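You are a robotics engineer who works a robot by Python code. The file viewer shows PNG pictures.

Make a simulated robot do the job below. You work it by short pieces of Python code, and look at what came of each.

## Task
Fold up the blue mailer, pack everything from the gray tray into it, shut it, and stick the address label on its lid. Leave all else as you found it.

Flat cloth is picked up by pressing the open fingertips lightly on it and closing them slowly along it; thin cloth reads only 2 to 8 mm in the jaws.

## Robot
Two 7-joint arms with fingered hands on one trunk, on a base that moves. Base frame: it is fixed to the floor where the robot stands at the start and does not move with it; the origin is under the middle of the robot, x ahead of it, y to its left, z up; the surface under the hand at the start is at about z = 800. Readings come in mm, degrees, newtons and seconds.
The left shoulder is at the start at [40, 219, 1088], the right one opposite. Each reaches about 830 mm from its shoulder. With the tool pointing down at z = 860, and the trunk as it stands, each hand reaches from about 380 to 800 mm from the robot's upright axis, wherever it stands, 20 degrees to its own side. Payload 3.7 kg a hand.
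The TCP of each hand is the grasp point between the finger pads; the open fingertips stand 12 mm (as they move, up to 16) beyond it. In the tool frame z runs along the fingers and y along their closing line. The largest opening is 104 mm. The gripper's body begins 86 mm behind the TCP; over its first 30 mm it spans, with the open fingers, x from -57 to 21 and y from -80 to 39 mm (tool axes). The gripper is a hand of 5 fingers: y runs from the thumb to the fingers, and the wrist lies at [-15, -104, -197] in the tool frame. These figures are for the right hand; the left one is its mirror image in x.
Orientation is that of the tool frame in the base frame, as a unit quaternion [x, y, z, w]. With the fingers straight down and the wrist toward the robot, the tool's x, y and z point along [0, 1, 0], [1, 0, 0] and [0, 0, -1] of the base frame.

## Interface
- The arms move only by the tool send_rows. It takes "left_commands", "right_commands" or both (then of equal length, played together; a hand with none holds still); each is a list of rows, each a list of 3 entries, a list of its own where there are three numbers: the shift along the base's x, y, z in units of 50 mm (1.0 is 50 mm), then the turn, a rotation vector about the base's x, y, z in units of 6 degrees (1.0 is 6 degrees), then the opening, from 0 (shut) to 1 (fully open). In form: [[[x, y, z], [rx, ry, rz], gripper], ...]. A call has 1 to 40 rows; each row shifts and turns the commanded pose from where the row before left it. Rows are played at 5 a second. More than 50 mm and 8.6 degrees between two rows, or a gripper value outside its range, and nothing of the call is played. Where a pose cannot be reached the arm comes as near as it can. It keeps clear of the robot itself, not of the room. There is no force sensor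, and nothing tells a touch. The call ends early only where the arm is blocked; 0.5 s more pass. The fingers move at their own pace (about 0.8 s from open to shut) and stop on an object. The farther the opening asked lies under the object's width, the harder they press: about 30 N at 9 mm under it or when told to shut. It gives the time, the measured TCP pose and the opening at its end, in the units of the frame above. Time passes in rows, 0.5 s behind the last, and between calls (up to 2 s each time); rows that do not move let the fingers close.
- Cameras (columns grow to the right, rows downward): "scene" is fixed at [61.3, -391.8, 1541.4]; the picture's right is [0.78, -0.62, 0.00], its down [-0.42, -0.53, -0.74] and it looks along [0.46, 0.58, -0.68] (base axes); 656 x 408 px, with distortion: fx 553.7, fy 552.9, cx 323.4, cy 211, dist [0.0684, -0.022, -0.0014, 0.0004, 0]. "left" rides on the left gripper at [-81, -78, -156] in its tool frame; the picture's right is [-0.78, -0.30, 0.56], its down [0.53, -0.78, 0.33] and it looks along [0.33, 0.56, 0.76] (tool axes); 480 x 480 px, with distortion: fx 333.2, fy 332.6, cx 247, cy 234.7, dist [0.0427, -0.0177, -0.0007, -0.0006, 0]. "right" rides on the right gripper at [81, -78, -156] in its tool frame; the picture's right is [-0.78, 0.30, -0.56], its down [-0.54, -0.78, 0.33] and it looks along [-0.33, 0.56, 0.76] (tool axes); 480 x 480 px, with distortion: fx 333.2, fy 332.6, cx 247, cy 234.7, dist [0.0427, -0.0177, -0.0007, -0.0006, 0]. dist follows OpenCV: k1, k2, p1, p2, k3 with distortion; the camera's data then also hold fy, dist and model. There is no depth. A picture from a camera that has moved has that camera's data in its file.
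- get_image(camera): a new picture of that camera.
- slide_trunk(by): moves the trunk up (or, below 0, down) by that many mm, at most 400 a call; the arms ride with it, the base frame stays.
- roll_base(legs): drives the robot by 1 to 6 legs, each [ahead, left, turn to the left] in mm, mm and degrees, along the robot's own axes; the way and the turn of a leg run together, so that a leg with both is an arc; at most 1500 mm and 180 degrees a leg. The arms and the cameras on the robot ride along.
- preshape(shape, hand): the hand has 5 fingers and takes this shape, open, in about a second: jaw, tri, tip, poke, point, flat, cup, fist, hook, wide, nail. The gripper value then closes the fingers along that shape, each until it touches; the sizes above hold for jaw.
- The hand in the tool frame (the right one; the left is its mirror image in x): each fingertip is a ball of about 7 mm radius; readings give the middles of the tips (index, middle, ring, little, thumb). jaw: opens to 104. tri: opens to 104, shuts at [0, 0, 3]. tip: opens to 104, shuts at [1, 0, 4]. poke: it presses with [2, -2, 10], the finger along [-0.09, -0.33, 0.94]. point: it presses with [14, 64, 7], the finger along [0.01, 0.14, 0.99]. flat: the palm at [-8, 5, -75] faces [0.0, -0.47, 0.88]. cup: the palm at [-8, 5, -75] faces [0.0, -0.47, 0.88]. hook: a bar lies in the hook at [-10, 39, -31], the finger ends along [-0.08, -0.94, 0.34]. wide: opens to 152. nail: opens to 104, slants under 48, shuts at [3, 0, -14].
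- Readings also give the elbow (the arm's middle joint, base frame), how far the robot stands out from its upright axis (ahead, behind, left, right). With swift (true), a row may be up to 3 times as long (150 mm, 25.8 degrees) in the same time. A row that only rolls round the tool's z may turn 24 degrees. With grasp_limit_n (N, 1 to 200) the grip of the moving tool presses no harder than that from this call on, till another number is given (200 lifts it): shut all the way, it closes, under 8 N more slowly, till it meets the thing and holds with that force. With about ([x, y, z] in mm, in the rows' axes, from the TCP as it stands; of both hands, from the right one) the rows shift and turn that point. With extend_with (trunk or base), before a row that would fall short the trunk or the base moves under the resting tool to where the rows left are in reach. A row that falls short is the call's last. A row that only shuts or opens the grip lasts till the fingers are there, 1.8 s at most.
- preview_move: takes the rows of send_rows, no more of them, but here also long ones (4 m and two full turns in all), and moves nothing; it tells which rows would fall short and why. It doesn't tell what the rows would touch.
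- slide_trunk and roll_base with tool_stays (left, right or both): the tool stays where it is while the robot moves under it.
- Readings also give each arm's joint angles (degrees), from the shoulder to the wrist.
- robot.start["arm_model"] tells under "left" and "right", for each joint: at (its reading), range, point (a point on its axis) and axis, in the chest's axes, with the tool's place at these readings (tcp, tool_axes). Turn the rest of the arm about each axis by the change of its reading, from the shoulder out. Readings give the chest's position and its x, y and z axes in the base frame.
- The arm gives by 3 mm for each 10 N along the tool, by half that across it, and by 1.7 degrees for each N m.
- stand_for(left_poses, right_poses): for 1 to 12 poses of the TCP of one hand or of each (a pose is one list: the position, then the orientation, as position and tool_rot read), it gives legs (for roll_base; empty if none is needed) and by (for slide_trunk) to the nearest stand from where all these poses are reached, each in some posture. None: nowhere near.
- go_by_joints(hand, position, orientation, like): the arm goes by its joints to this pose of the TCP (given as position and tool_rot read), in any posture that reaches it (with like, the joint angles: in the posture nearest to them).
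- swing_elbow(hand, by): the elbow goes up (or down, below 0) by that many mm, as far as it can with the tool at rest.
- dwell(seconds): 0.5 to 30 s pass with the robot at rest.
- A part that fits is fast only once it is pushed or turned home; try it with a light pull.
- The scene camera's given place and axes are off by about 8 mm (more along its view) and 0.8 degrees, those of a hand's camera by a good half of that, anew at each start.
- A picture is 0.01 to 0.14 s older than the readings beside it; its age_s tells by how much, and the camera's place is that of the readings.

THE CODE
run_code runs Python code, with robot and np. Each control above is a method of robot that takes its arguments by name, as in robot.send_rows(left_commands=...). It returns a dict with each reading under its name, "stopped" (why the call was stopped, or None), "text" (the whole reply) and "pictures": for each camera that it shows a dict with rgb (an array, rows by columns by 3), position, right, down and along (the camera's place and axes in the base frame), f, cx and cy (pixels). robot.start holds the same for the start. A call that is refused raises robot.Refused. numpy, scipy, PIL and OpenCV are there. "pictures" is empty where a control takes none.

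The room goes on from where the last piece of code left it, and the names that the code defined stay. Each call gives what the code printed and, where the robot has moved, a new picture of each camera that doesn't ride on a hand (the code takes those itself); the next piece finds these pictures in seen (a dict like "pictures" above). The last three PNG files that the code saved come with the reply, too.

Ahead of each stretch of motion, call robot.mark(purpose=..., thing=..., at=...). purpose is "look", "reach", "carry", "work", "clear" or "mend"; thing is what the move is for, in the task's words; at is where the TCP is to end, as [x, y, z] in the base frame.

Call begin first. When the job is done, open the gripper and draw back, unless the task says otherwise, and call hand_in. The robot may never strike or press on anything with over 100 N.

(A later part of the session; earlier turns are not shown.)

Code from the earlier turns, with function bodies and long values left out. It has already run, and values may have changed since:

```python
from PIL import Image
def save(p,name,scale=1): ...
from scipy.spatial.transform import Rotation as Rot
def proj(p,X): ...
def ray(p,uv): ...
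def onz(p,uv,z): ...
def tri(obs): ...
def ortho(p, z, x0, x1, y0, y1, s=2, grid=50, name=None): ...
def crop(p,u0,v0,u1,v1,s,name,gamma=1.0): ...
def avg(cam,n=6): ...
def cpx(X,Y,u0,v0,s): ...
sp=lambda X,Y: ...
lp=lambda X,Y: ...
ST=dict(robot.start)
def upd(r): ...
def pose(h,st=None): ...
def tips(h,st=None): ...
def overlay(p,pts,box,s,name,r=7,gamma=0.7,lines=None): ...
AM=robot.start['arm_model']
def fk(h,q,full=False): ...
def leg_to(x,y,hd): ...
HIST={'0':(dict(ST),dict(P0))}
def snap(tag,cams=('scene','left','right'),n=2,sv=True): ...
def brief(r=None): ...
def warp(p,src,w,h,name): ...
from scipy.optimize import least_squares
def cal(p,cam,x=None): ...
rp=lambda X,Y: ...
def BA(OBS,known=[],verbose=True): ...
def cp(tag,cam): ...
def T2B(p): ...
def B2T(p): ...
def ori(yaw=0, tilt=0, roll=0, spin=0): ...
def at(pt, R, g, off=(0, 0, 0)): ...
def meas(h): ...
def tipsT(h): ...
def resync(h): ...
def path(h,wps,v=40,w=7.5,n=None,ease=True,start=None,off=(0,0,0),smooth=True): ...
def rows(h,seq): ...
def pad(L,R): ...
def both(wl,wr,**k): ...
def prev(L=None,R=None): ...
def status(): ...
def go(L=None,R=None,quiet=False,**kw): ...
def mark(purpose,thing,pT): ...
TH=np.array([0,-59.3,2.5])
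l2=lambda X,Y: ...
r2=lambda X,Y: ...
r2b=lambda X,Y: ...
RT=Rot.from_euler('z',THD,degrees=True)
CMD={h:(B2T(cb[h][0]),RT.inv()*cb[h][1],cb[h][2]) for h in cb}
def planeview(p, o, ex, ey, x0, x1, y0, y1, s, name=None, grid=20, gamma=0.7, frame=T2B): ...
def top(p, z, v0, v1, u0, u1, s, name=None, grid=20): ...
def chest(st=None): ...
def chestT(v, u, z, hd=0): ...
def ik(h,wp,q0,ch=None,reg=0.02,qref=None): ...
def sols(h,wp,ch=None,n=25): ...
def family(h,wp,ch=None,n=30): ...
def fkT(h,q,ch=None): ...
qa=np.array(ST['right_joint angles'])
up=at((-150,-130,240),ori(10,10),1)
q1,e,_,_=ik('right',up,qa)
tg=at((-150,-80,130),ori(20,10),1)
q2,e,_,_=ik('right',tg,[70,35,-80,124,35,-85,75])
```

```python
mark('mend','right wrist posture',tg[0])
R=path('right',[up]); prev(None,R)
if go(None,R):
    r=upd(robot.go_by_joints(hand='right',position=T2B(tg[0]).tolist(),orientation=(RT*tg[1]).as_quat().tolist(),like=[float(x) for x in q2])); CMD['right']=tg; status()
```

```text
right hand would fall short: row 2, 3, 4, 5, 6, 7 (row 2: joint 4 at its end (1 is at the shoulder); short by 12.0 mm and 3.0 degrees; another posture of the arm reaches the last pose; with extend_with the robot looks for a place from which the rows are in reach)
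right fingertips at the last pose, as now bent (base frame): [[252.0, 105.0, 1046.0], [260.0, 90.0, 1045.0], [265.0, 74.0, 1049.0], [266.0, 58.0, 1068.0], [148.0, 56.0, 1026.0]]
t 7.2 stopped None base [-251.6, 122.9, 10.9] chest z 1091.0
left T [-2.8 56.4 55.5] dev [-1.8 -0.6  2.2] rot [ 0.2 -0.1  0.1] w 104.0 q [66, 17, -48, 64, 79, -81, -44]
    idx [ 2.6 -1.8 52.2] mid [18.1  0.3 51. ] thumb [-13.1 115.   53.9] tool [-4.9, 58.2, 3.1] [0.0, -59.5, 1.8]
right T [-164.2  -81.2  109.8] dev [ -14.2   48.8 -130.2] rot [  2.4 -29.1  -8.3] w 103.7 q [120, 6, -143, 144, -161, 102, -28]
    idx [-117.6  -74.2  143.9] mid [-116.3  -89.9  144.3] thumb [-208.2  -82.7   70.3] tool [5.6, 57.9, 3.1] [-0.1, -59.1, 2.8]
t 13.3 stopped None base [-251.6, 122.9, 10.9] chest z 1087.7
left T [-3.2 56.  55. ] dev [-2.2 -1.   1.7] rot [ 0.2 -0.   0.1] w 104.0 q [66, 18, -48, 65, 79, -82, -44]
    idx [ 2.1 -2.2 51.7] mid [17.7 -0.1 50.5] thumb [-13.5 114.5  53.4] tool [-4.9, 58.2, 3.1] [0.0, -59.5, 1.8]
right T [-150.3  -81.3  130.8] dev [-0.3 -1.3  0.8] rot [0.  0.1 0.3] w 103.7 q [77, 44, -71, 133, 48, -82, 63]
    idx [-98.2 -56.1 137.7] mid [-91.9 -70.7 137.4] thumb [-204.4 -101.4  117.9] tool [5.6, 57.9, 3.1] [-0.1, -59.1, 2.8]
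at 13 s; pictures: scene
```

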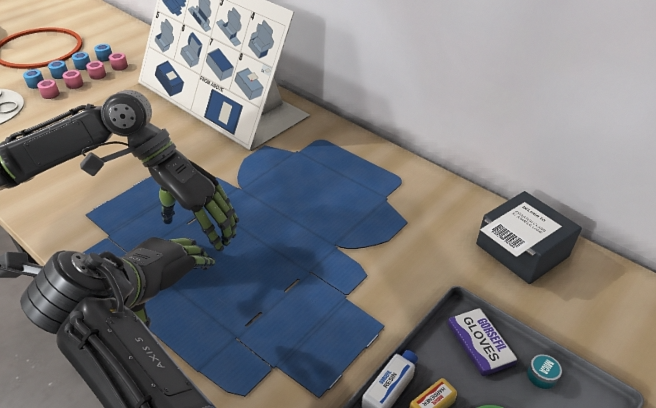

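```python
def go(L=None,R=None,quiet=False,check=True,**kw):
    L,R=pad(L,R); n=len(L or R); ok=True
    for i in range(0,n,40):
        k={}
        if L: k['left_commands']=rows('left',L[i:i+40])
        if R: k['right_commands']=rows('right',R[i:i+40])
        if check:
            t=robot.preview_move(**k)['text']
            if 'every row is in reach' not in t: print('NOT RUN:',t); return False
        r=upd(robot.send_rows(**k,**kw))
        if L: CMD['left']=L[i:i+40][-1]
        if R: CMD['right']=R[i:i+40][-1]
        extra=[l for l in r['text'].split('\n') if not l.startswith(('time_s','left_','right_','trunk travel','robot x','stands out','chest '))]
        if extra: print('MSG',extra)
        if r['stopped'] or any('short' in l for l in extra):
            ok=False; break
    if not quiet: status()
    return ok
mark('reach','blue mailer front wall',[-150,-60,30])
r=upd(robot.preshape(shape='nail',hand='right')); print(r['text'])
P=snap('3',n=3)
d=np.abs(P['scene']['rgb'].astype(int)-HIST['2'][1]['scene']['rgb']).sum(2); Image.fromarray(np.clip(d*2,0,255).astype(np.uint8)).resize((1312,816)).save('scene.png')
```

```text
time_s: 14.2
left_position: [307.2, 292.2, 854.7]
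left_tool_rot: [0.981, 0.192, 0.0, -0.002]
left_gripper_width: 104.0
left_shape: jaw
left_fingertips: [[-4.9, 58.2, 3.1], [10.8, 58.9, 4.3], [27.3, 60.0, -0.3], [43.0, 56.8, -19.1], [0.0, -59.5, 1.8]]
left_joint angles: [66.0, 17.5, -47.7, 64.6, 78.8, -81.6, -44.3]
left_elbow: [13.6, 480.4, 972.7]
right_position: [192.3, 127.0, 930.6]
right_tool_rot: [0.48, 0.873, 0.076, 0.041]
right_gripper_width: 103.3
right_shape: nail
right_fingertips: [[-0.7, 57.6, 2.7], [-8.8, -3.7, -45.2], [-25.7, -7.4, -52.4], [-37.3, -8.7, -56.1], [-0.1, -59.1, 2.8]]
right_joint angles: [77.0, 44.4, -71.2, 132.6, 47.4, -81.9, 63.1]
right_elbow: [98.7, -245.2, 1041.5]
trunk travel left (down, up): [-325.0, 146.0]
robot x, y, heading: [-251.6, 122.9, 10.9]
stands out: [646.0, 386.0, 379.0, 499.0]
chest position: [-248.9, 124.9, 1087.7]
chest axes: [[0.9818, 0.1898, -0.0023], [-0.1898, 0.9818, 0.0004], [0.0024, 0.0, 1.0]]
at 14 s; pictures: scene, left.png, right.png, scene.png
```

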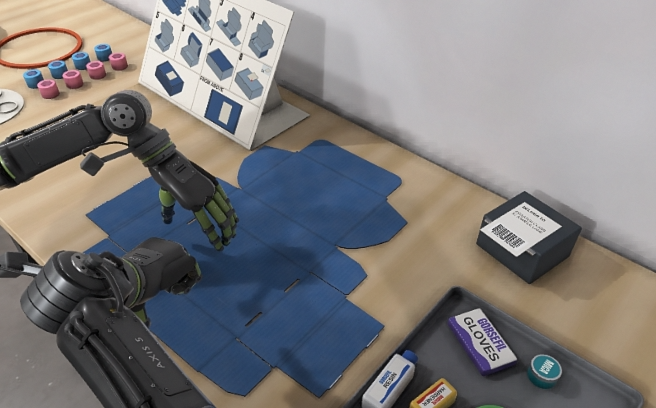

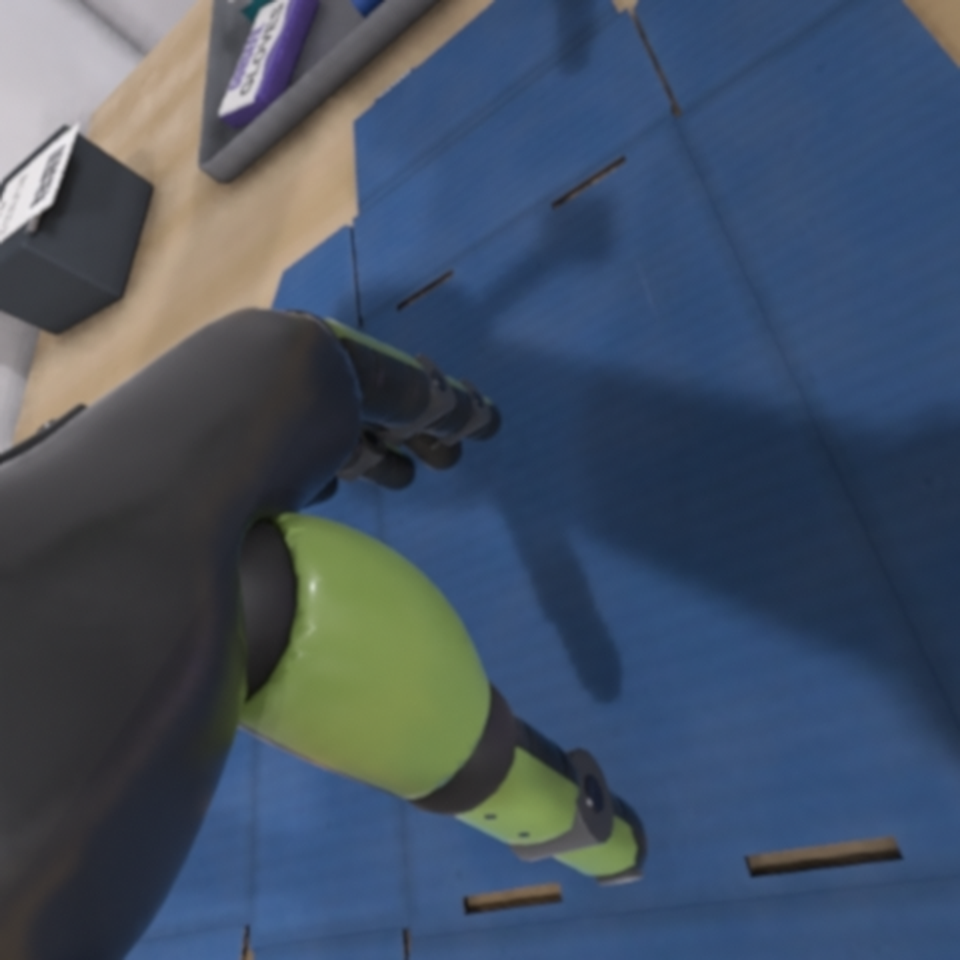

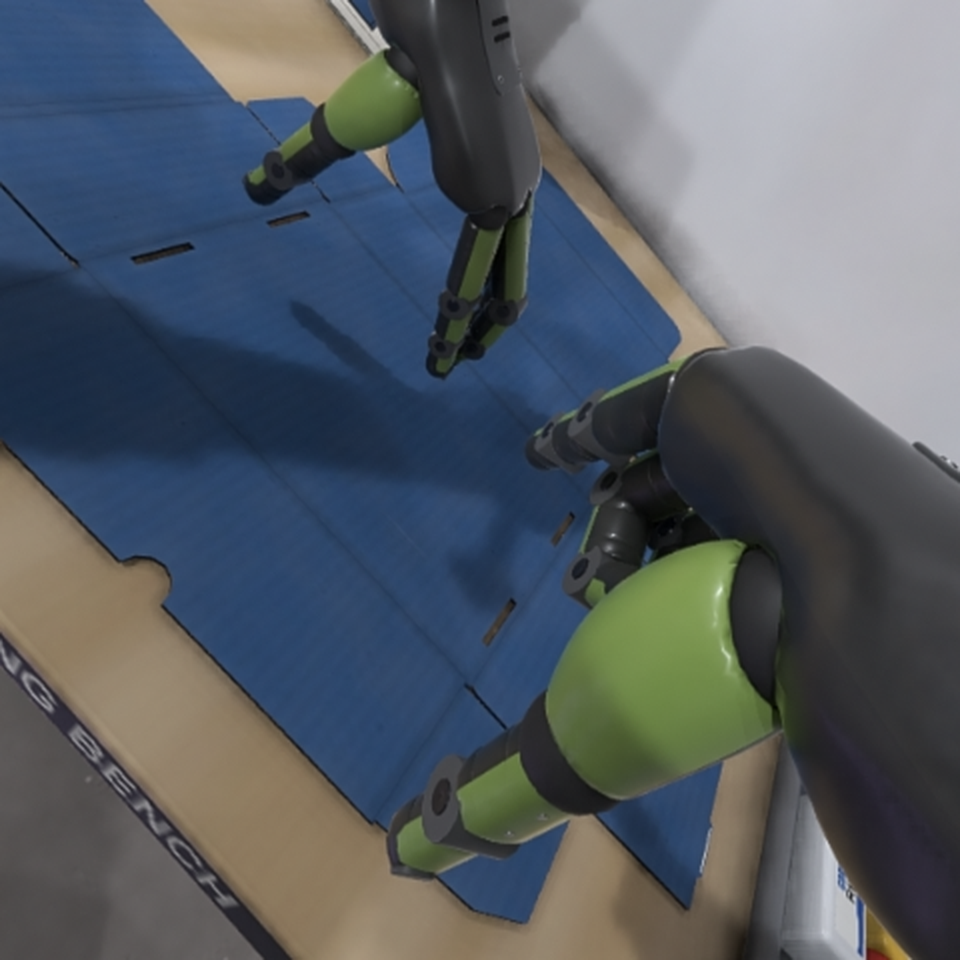

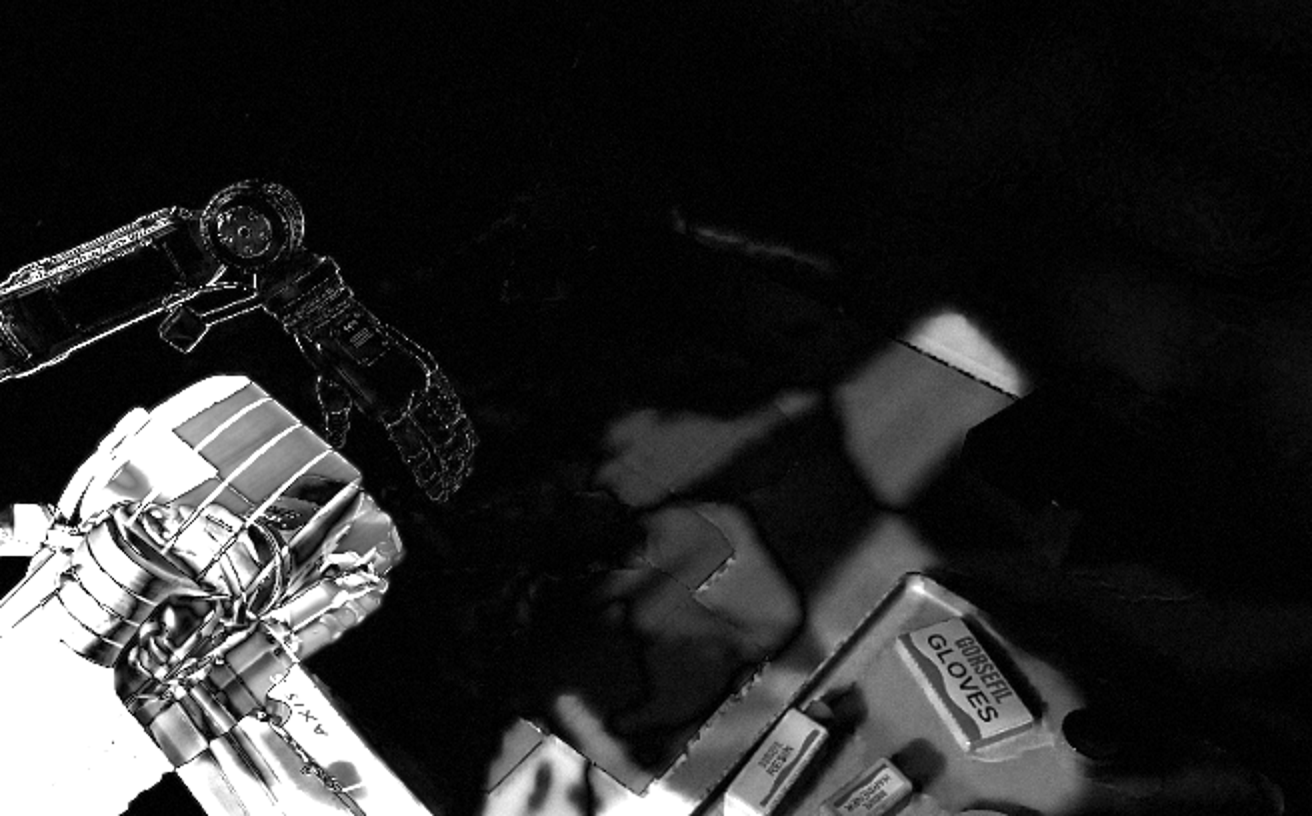

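```python
mark('reach','blue mailer front wall',[-150,-60,12])
wl=[at((0,64,9),ori(-85),1)]
wr=[at((-178,-60,22),ori(0,12),0.36,(2,-25,-10))]
L,R=both(wl,wr,v=30); go(L,R)
P=snap('4',n=3)
```

```text
MSG ["left joints allow a turn about the tool's z of: [30.0, -180.0]", "right joints allow a turn about the tool's z of: [70.0, -260.0]"]
t 16.5 stopped None base [-251.6, 122.9, 10.9] chest z 1087.3
left T [-1.1 61.2 13.5] dev [-1.1 -2.8  4.5] rot [-0.7 -0.3 -0.1] w 104.0 q [63, 16, -48, 59, 80, -80, -55]
    idx [-1.   2.8 11.1] mid [14.7  3.4 10. ] thumb [ -6.2 120.5  10.9] tool [-4.9, 58.2, 3.1] [0.0, -59.5, 1.8]
right T [-151.6  -61.3   16.6] dev [-0.1  0.7 -0.8] rot [-0.1  0.1  0.2] w 37.4 q [62, 32, -83, 128, 17, -96, 85]
    idx [-129.7  -59.2   36.2] mid [-165.6  -70.6   61.9] thumb [-181.8  -59.6   25.7] tool [2.0, 25.5, -14.7] [1.8, -27.7, -15.1]
at 17 s; pictures: scene, scene.png, left.png, right.png
```

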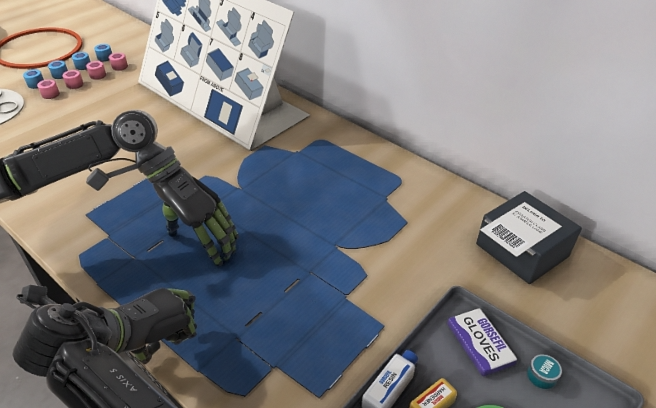

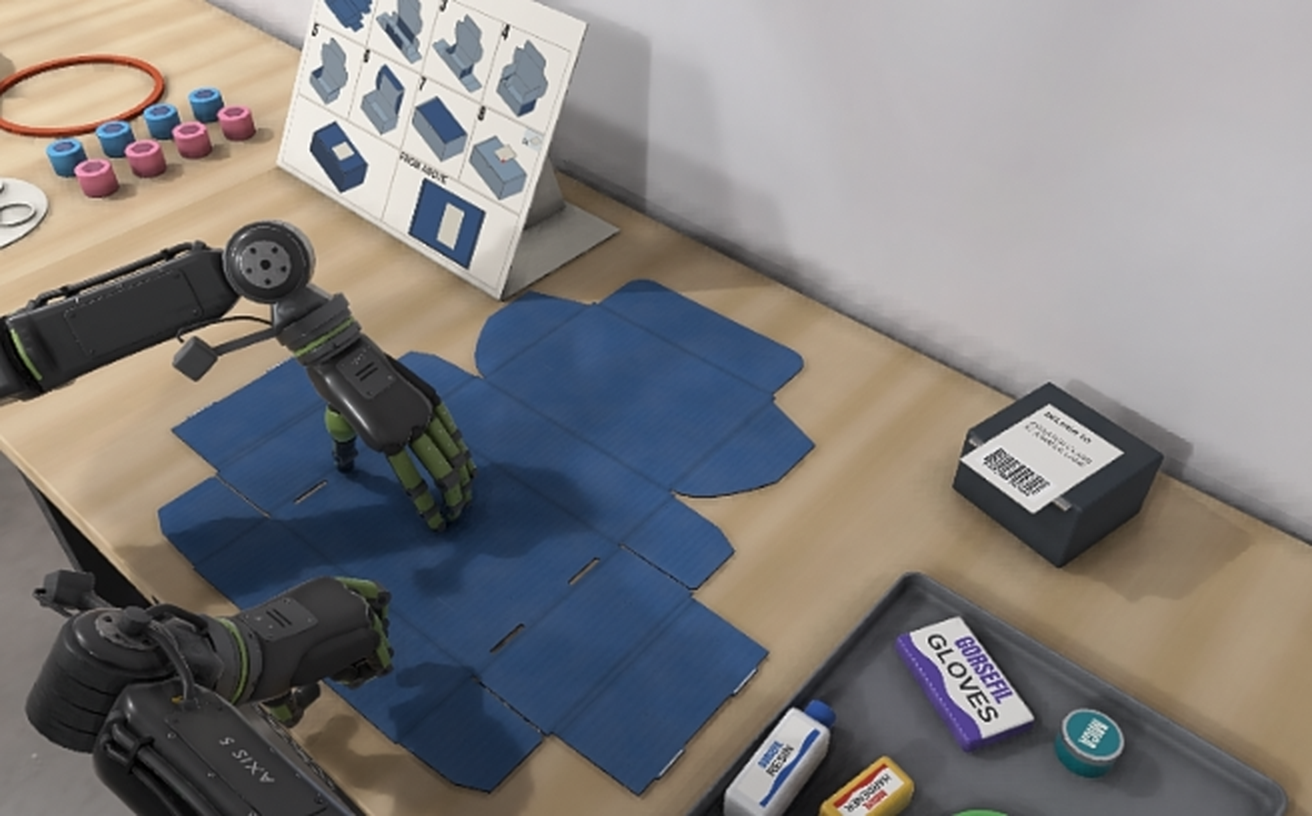

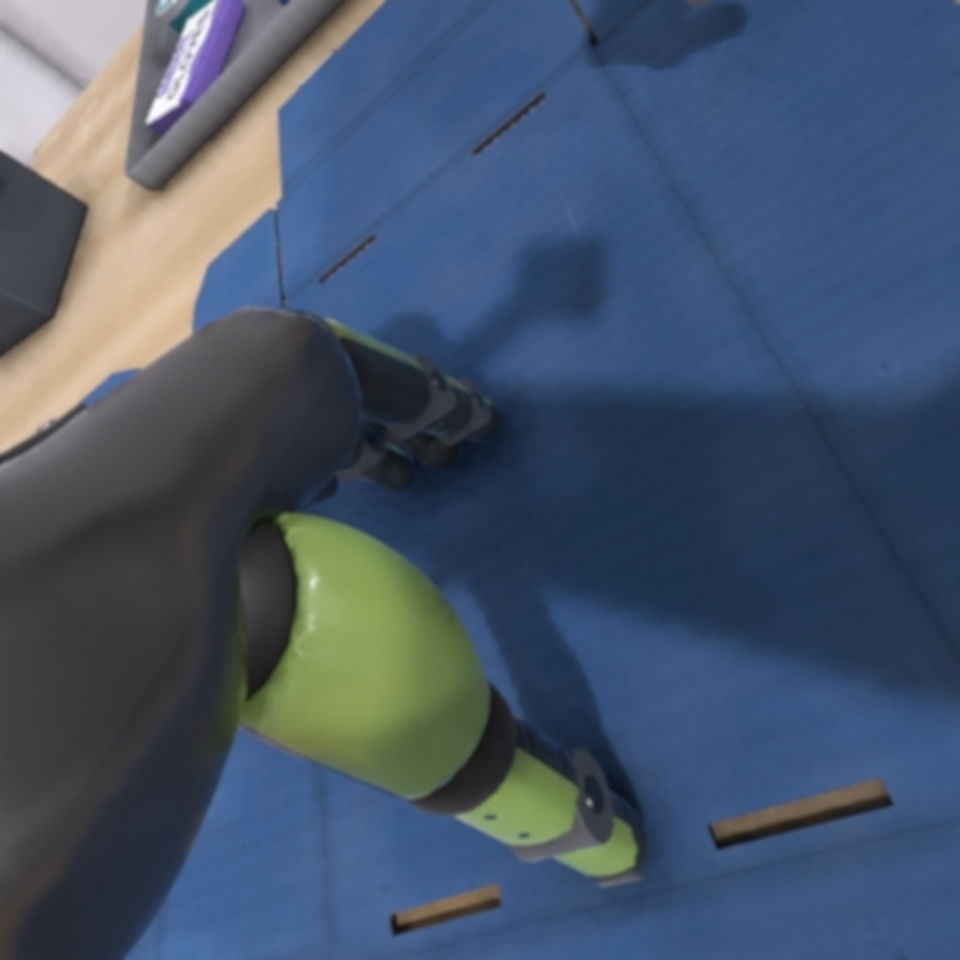

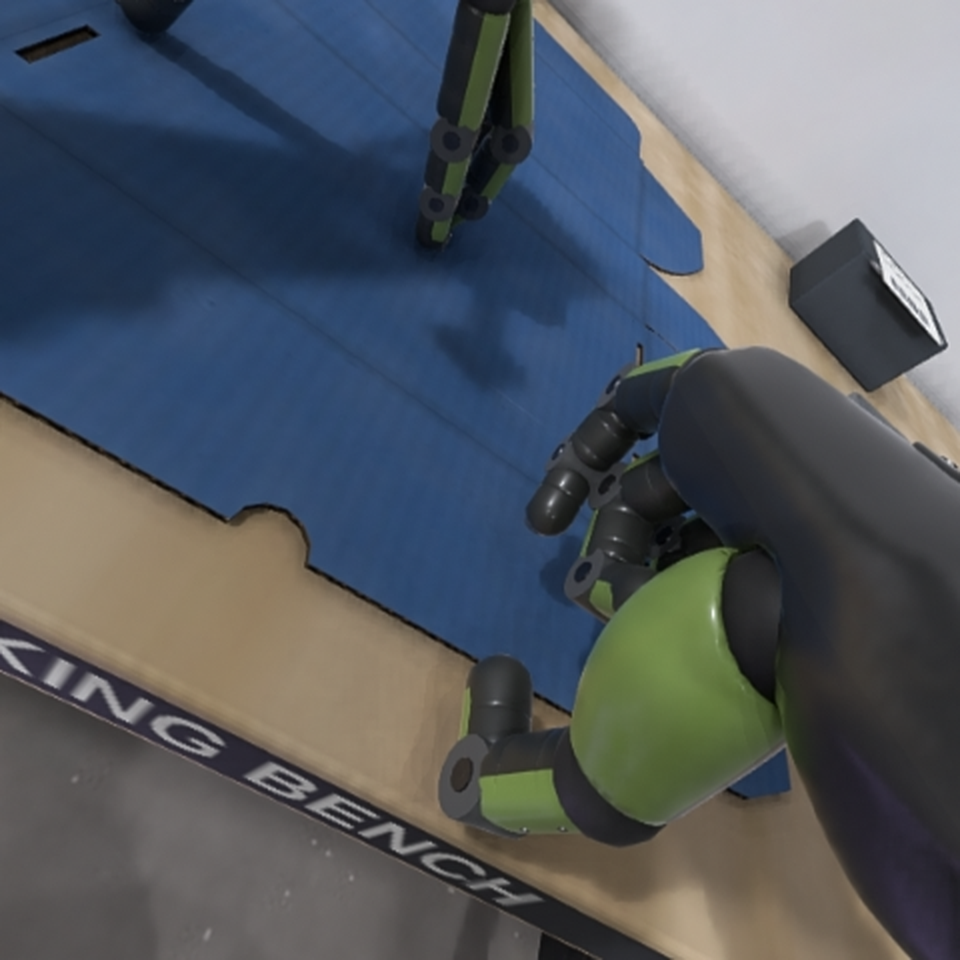

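```python
def sideview(tag,cam,h,x=2,box=(-90,60,-20,90),s=7,name='a.png'):
    pl,Rl=pose(h,HIST[tag][0])
    return planeview(cp(tag,cam),(0,0,0),(0,1,0),(0,0,-1),*box,s,name,10,0.55,frame=lambda X:pl+Rl.apply(X+np.array([x,0,0])))
sideview('4','right','right')
overlay(cp('4','right'),tips('right'),(190,200,350,440),5,'b.png',gamma=0.6)
overlay(cp('4','scene'),tips('right'),(100,280,230,390),8,'c.png',gamma=0.6);
```

```text
at 17 s; pictures: a.png, b.png, c.png
```

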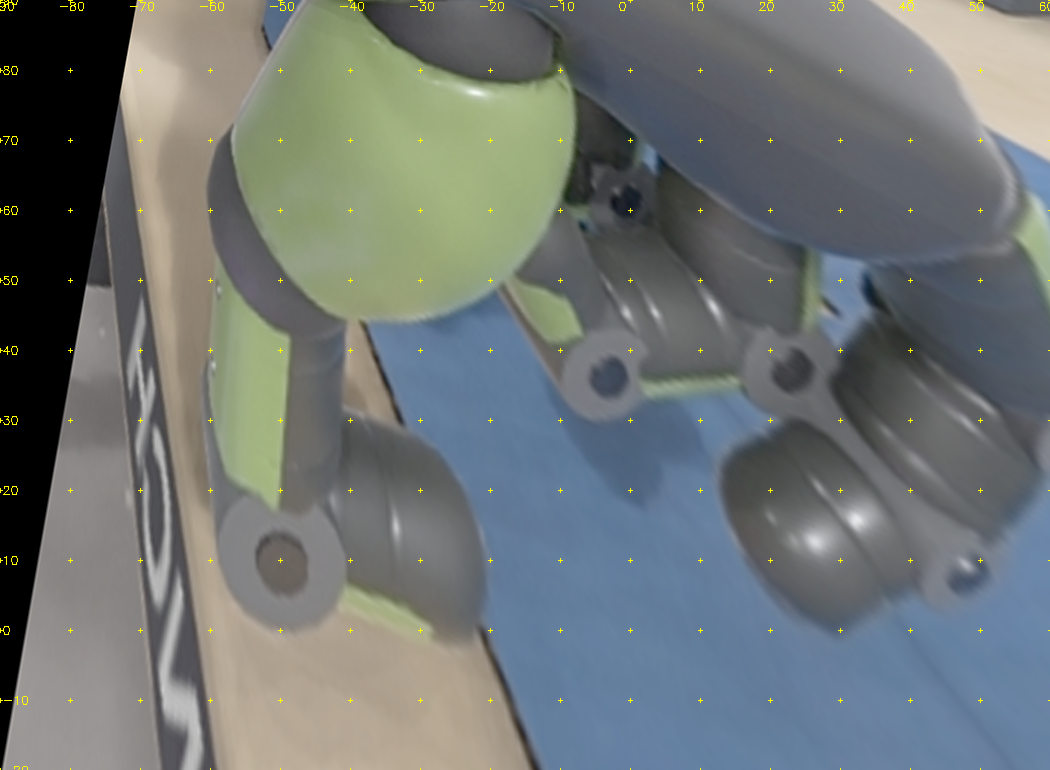

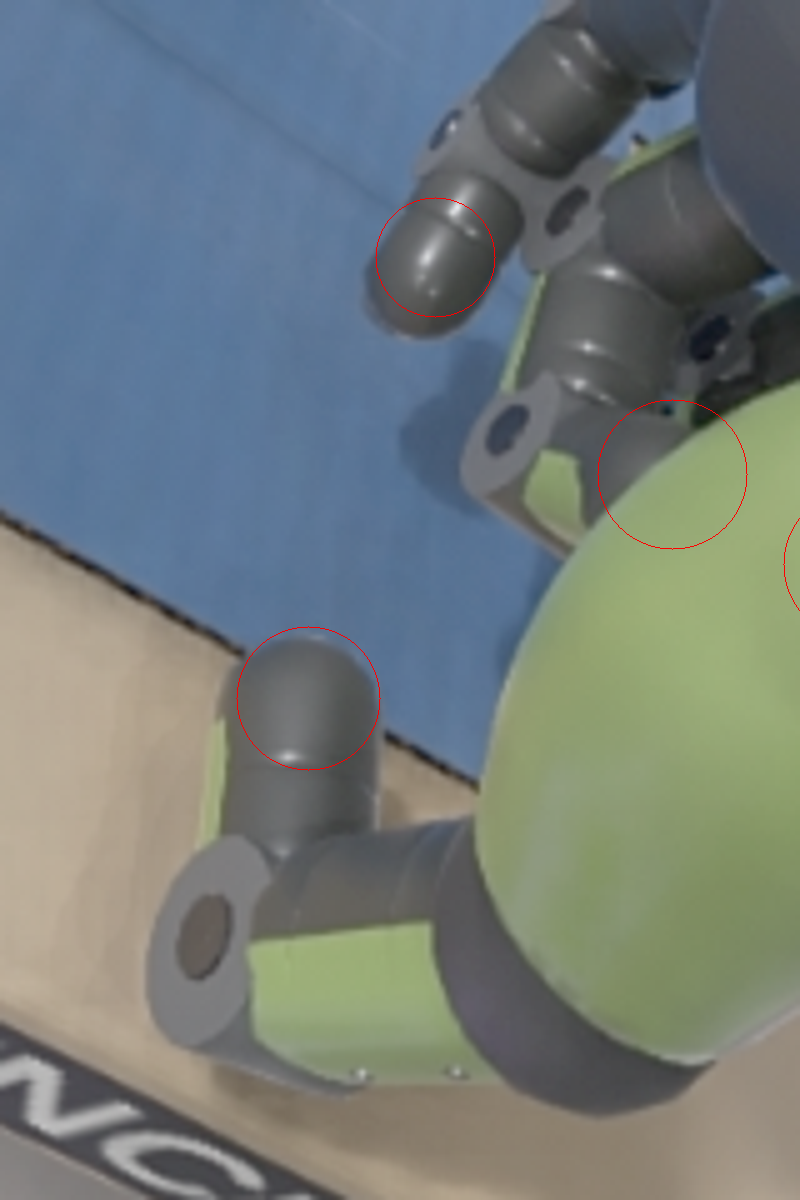

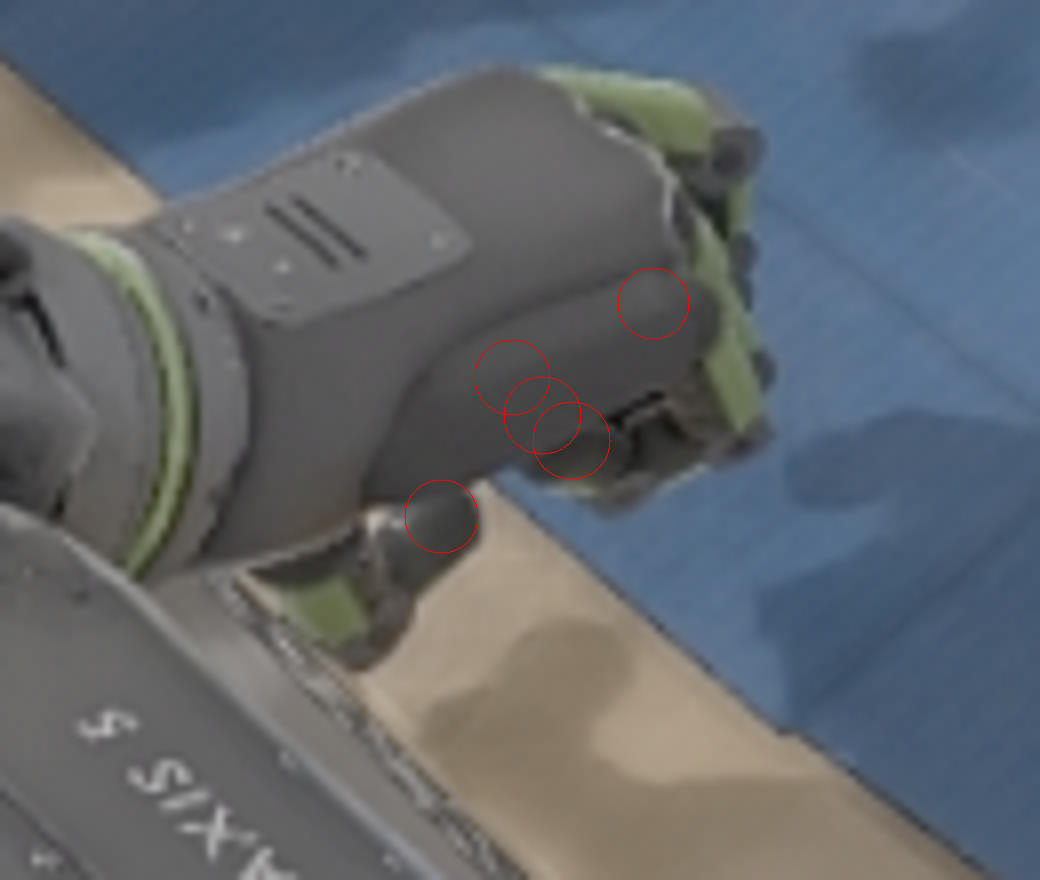

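```python
def toolray(tag,cam,h,uv):
    p=cp(tag,cam); pl,Rl=pose(h,HIST[tag][0]); return Rl.inv().apply(p['position']-pl),Rl.inv().apply(ray(p,[uv])[0])
o,d=toolray('3','right','right',cpx(288,468,180,330,7)); print(o)
for z in(-14,-17,-20): print(o+d*(z-o[2])/d[2])
o,d=toolray('4','right','right',cpx(203,935,190,200,5))
for x in(6,8,10,12): print(o+d*(x-o[0])/d[0])
o,d=toolray('4','scene','right',cpx(368,622,100,280,8))
for x in(2,-3,-6): print(o+d*(x-o[0])/d[0])
o,d=toolray('4','right','right',cpx(446,128,190,200,5))
for x in(6,8,10,12): print('idx dip',o+d*(x-o[0])/d[0])
planeview(cp('4','scene'),(0,0,0),(0,1,0),(0,0,-1),-90,20,-20,70,9,'a.png',10,0.5,frame=lambda X:pose('right')[0]+pose('right')[1].apply(X+np.array([2,0,0])));
```

```text
[  86.34430299  -80.9210706  -151.40861716]
[  9.22115026 -56.82947243 -14.        ]
[ 10.90495629 -57.35545687 -17.        ]
[ 12.58876233 -57.88144131 -20.        ]
[  6.         -51.17433011 -16.25139132]
[  8.         -51.9066026  -19.69662125]
[ 10.         -52.6388751  -23.14185118]
[ 12.         -53.37114759 -26.58708111]
[  2.         -48.93012092  -7.36367866]
[ -3.         -49.21830011 -14.93693976]
[ -6.         -49.39120762 -19.48089641]
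idx dip [  6.          42.11972874 -15.01574142]
idx dip [  8.          39.02775764 -18.4922248 ]
idx dip [ 10.          35.93578654 -21.96870818]
idx dip [ 12.          32.84381544 -25.44519156]
at 17 s; pictures: a.png
```

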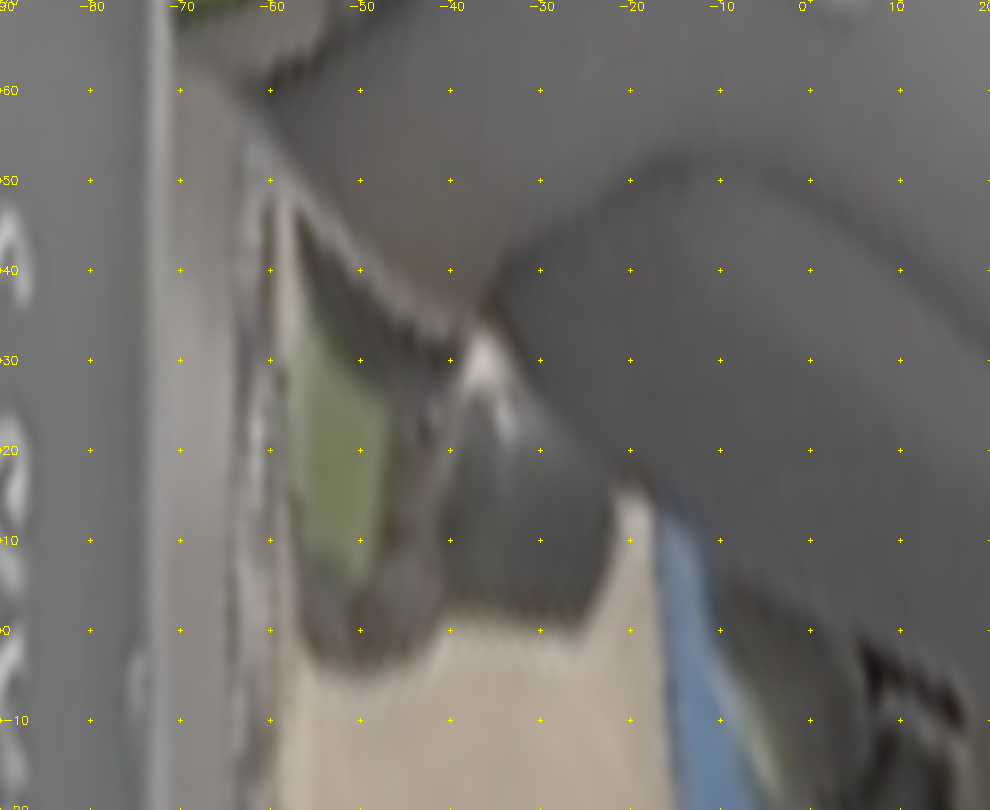

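```python
NT=np.array([1.8,-27.7,-15.1]); NI=np.array([2.0,25.5,-14.7])
mark('reach','blue mailer front wall',[-150,-60,0])
R=path('right',[at((-178,-60,7.5),ori(0,5),0.36,NT)],v=8,off=NT); go(None,R)
P=snap('5',('right',),n=3,sv=False); crop(P['right'],120,220,360,460,4,'a.png',0.6);
```

```text
MSG ["right joints allow a turn about the tool's z of: [80.0, -250.0]"]
t 17.6 stopped None base [-251.6, 122.8, 10.9] chest z 1087.3
left T [-1.  60.9 14. ] dev [-1.  -3.1  5. ] rot [-0.8 -0.3 -0.1] w 103.9 q [63, 16, -47, 59, 80, -80, -55]
    idx [-0.9  2.5 11.7] mid [14.8  3.1 10.6] thumb [ -6.1 120.2  11.3] tool [-4.9, 58.2, 3.1] [0.0, -59.5, 1.8]
right T [-149.   -61.5   -4.5] dev [0.1 0.3 0.6] rot [ 0.1 -0.1  0. ] w 37.4 q [61, 32, -81, 124, 24, -93, 83]
    idx [-124.9  -59.5   12.4] mid [-157.5  -70.9   42.1] thumb [-177.9  -59.7    8.1] tool [2.0, 25.5, -14.7] [1.8, -27.7, -15.1]
at 18 s; pictures: scene, a.png
```

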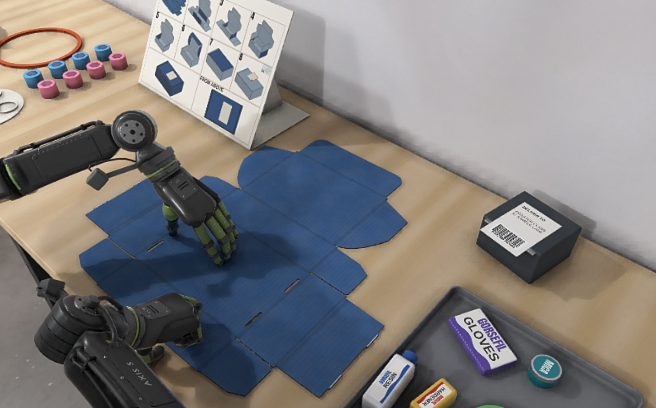

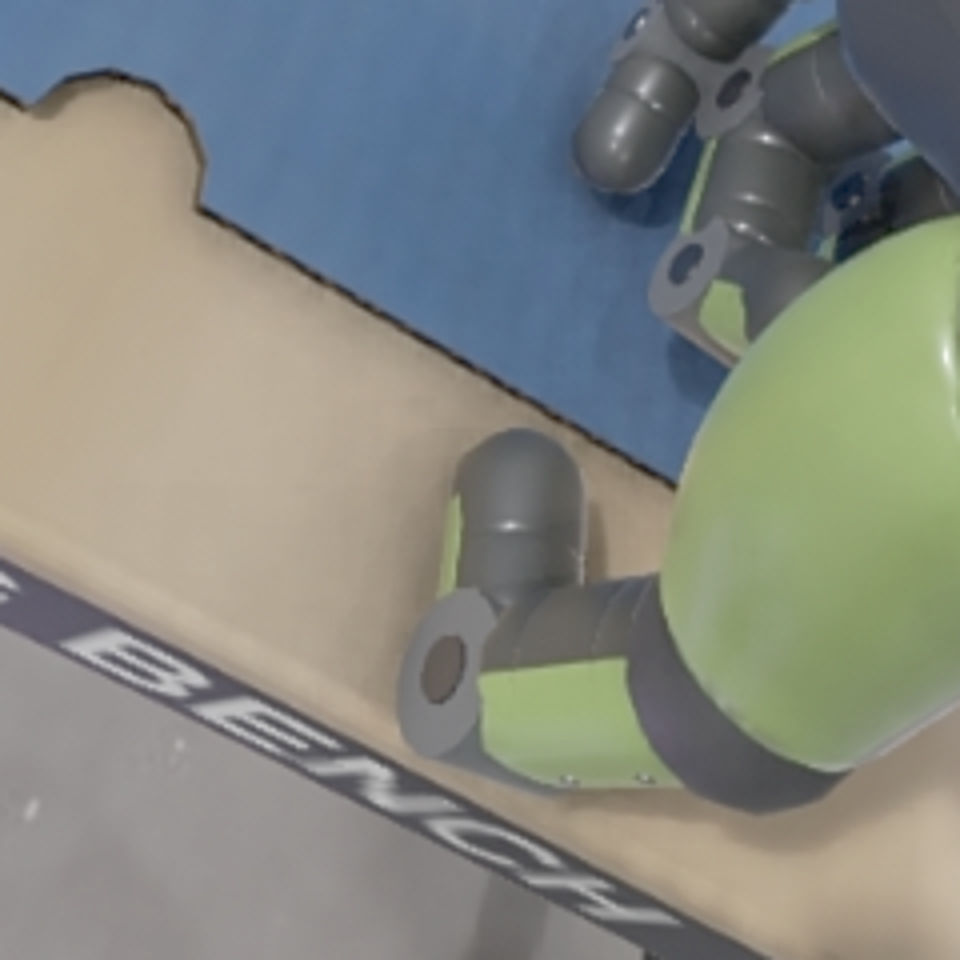

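```python
mark('work','blue mailer front wall',[-140,-60,20])
Rr=ori(0,5)
R=path('right',[at((-174,-60,6.2),Rr,0.36,NT),at((-166,-60,6.2),Rr,0.36,NT)],v=4,off=NT,ease=False); go(None,R)
P=snap('5',('right',),n=3,sv=False); a=crop(P['right'],120,220,360,460,3,'a.png',0.6)
def edge_front(th,r): # ball centre with the edge in the nail's notch
    t=np.radians(th); return np.array([-85.5-r*np.cos(t)-5,-60,1+r*np.sin(t)+6.3])
R=[at(edge_front(th,75.5),Rr,0.36,NT) for th in(2,5,10,15)]; go(None,R)
P=snap('6',('right','scene'),n=3,sv=False); b=crop(P['right'],120,220,360,460,3,'a.png',0.6)
Image.fromarray(np.hstack([a,b])).save('a.png'); save(P['right'],'right.png',2); save(P['scene'],'scene.png',2)
```

```text
MSG ["right joints allow a turn about the tool's z of: [90.0, -240.0]"]
t 18.6 stopped None base [-251.6, 122.8, 10.9] chest z 1086.3
left T [-1.4 61.1 13.6] dev [-1.4 -2.9  4.6] rot [-0.7 -0.4  0.1] w 103.7 q [63, 16, -48, 59, 80, -80, -55]
    idx [-1.   2.6 11.2] mid [14.7  3.3 10.1] thumb [ -6.7 120.3  11. ] tool [-4.9, 58.2, 3.1] [0.0, -59.5, 1.8]
right T [-139.3  -61.9   -4.3] dev [-2.2 -0.1  2.1] rot [0.3 0.1 0.3] w 37.3 q [62, 32, -82, 121, 25, -91, 82]
    idx [-115.2  -59.8   12.5] mid [-147.7  -71.5   42.3] thumb [-168.3  -60.1    7.8] tool [2.0, 25.5, -14.7] [2.0, -27.8, -14.5]
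MSG ["right joints allow a turn about the tool's z of: [90.0, -240.0]"]
t 19.7 stopped None base [-251.5, 122.9, 10.9] chest z 1086.7
left T [-0.7 60.8 13.6] dev [-0.7 -3.2  4.6] rot [-0.8 -0.3  0.1] w 103.7 q [63, 16, -48, 59, 80, -80, -55]
    idx [-0.3  2.4 11.3] mid [15.4  3.1 10.2] thumb [ -6.  120.1  10.9] tool [-4.9, 58.2, 3.1] [0.0, -59.5, 1.8]
right T [-134.5  -62.3   14.2] dev [ 0.  -0.5 -0. ] rot [ 0.2 -0.2  0.2] w 37.3 q [64, 32, -80, 122, 27, -93, 81]
    idx [-110.4  -60.3   31.1] mid [-143.1  -71.8   60.8] thumb [-162.   -60.8   26.8] tool [2.0, 25.5, -14.7] [1.6, -26.2, -15.0]
at 20 s; pictures: scene, a.png, right.png, scene.png
```

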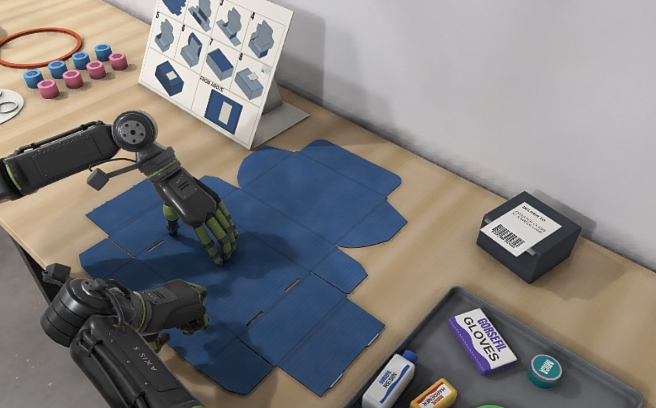

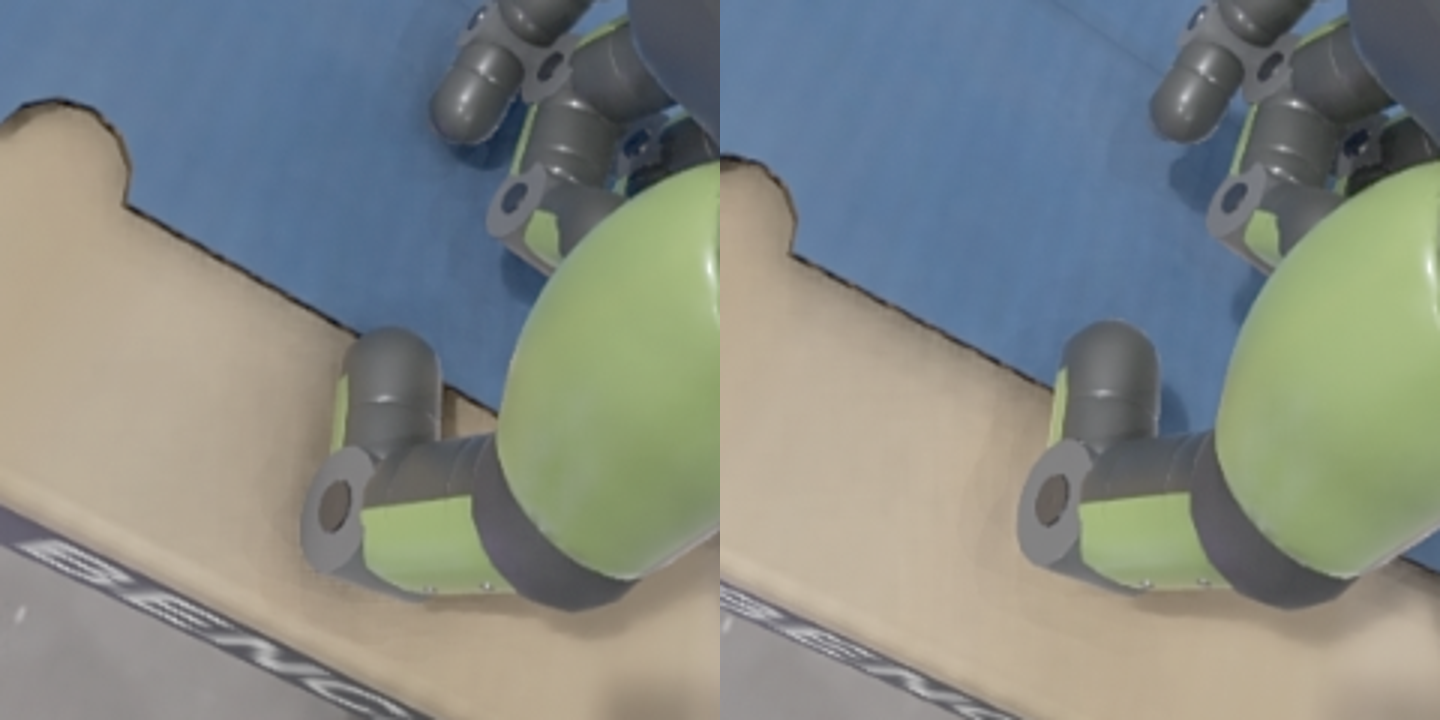

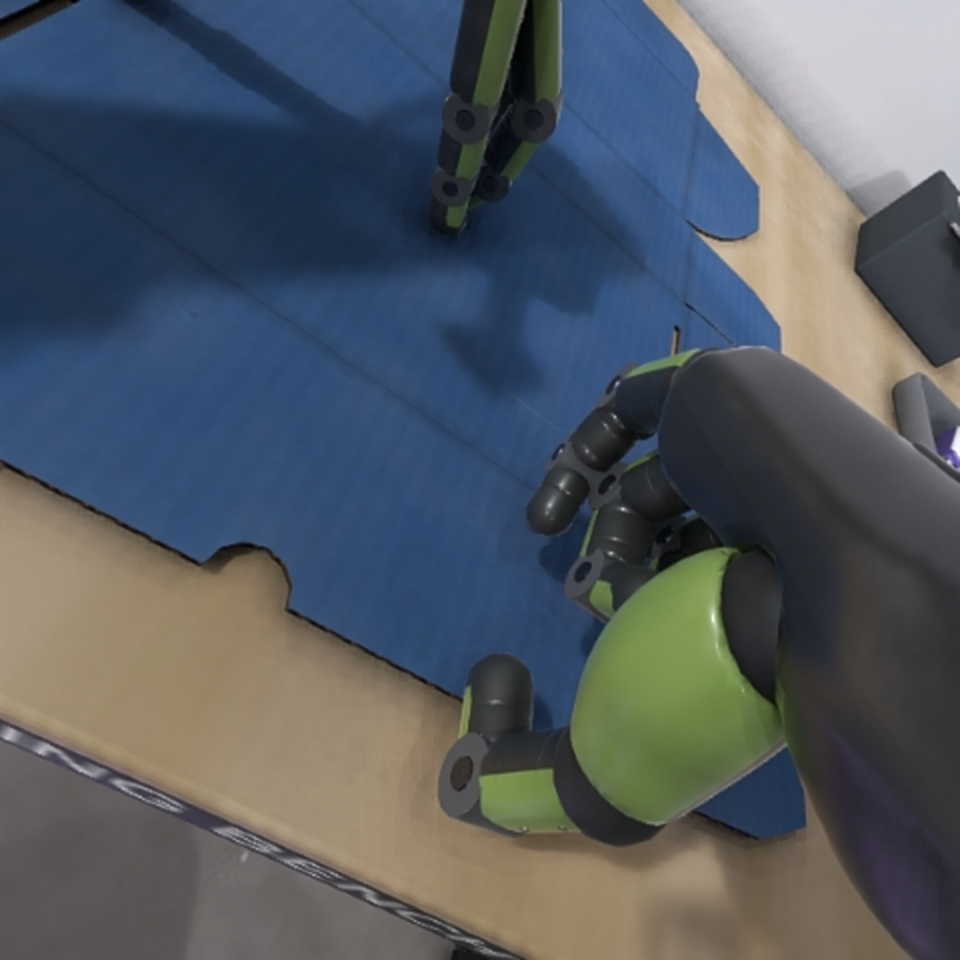

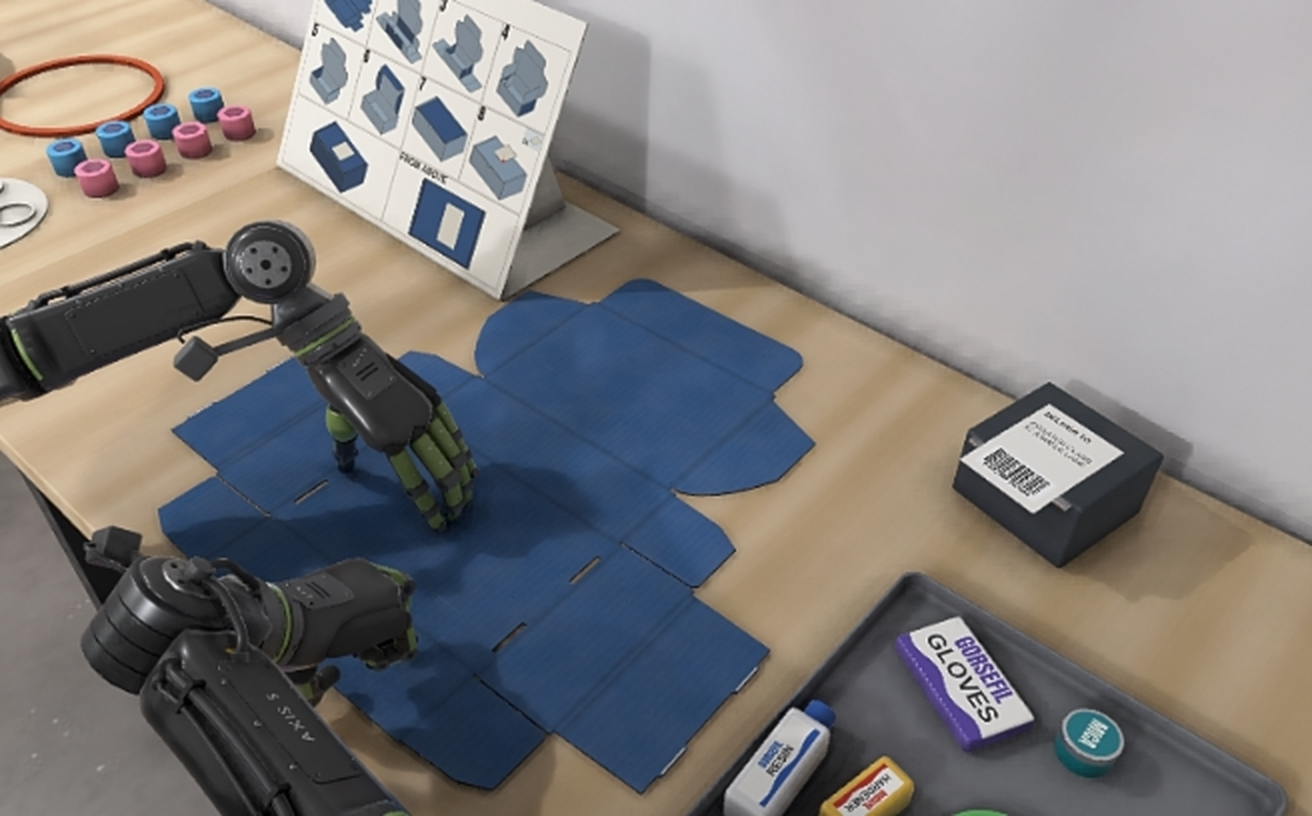

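```python
ims=[top(cp(t,'right'),1.8,-200,-120,-90,30,6,None,10) for t in('4','5','6')]
Image.fromarray(np.vstack([np.hstack(ims[:2]),np.hstack([ims[2],ims[2]*0])])).save('a.png')
ims=[top(cp(t,'scene'),1.8,-100,100,-310,-110,3.5,None,20) for t in('4','6')]
Image.fromarray(np.hstack(ims)).save('b.png')
print(HIST['5'][0]['right_fingertips'],HIST['6'][0]['right_fingertips'])
```

```text
[[2.0, 25.5, -14.7], [-9.3, -4.4, -47.2], [-25.3, -6.9, -55.4], [-37.3, -7.5, -61.4], [2.0, -27.8, -14.5]] [[2.0, 25.5, -14.7], [-9.3, -4.4, -47.2], [-25.3, -6.9, -55.4], [-37.3, -7.5, -61.4], [1.6, -26.2, -15.0]]
at 20 s; pictures: a.png, b.png
```

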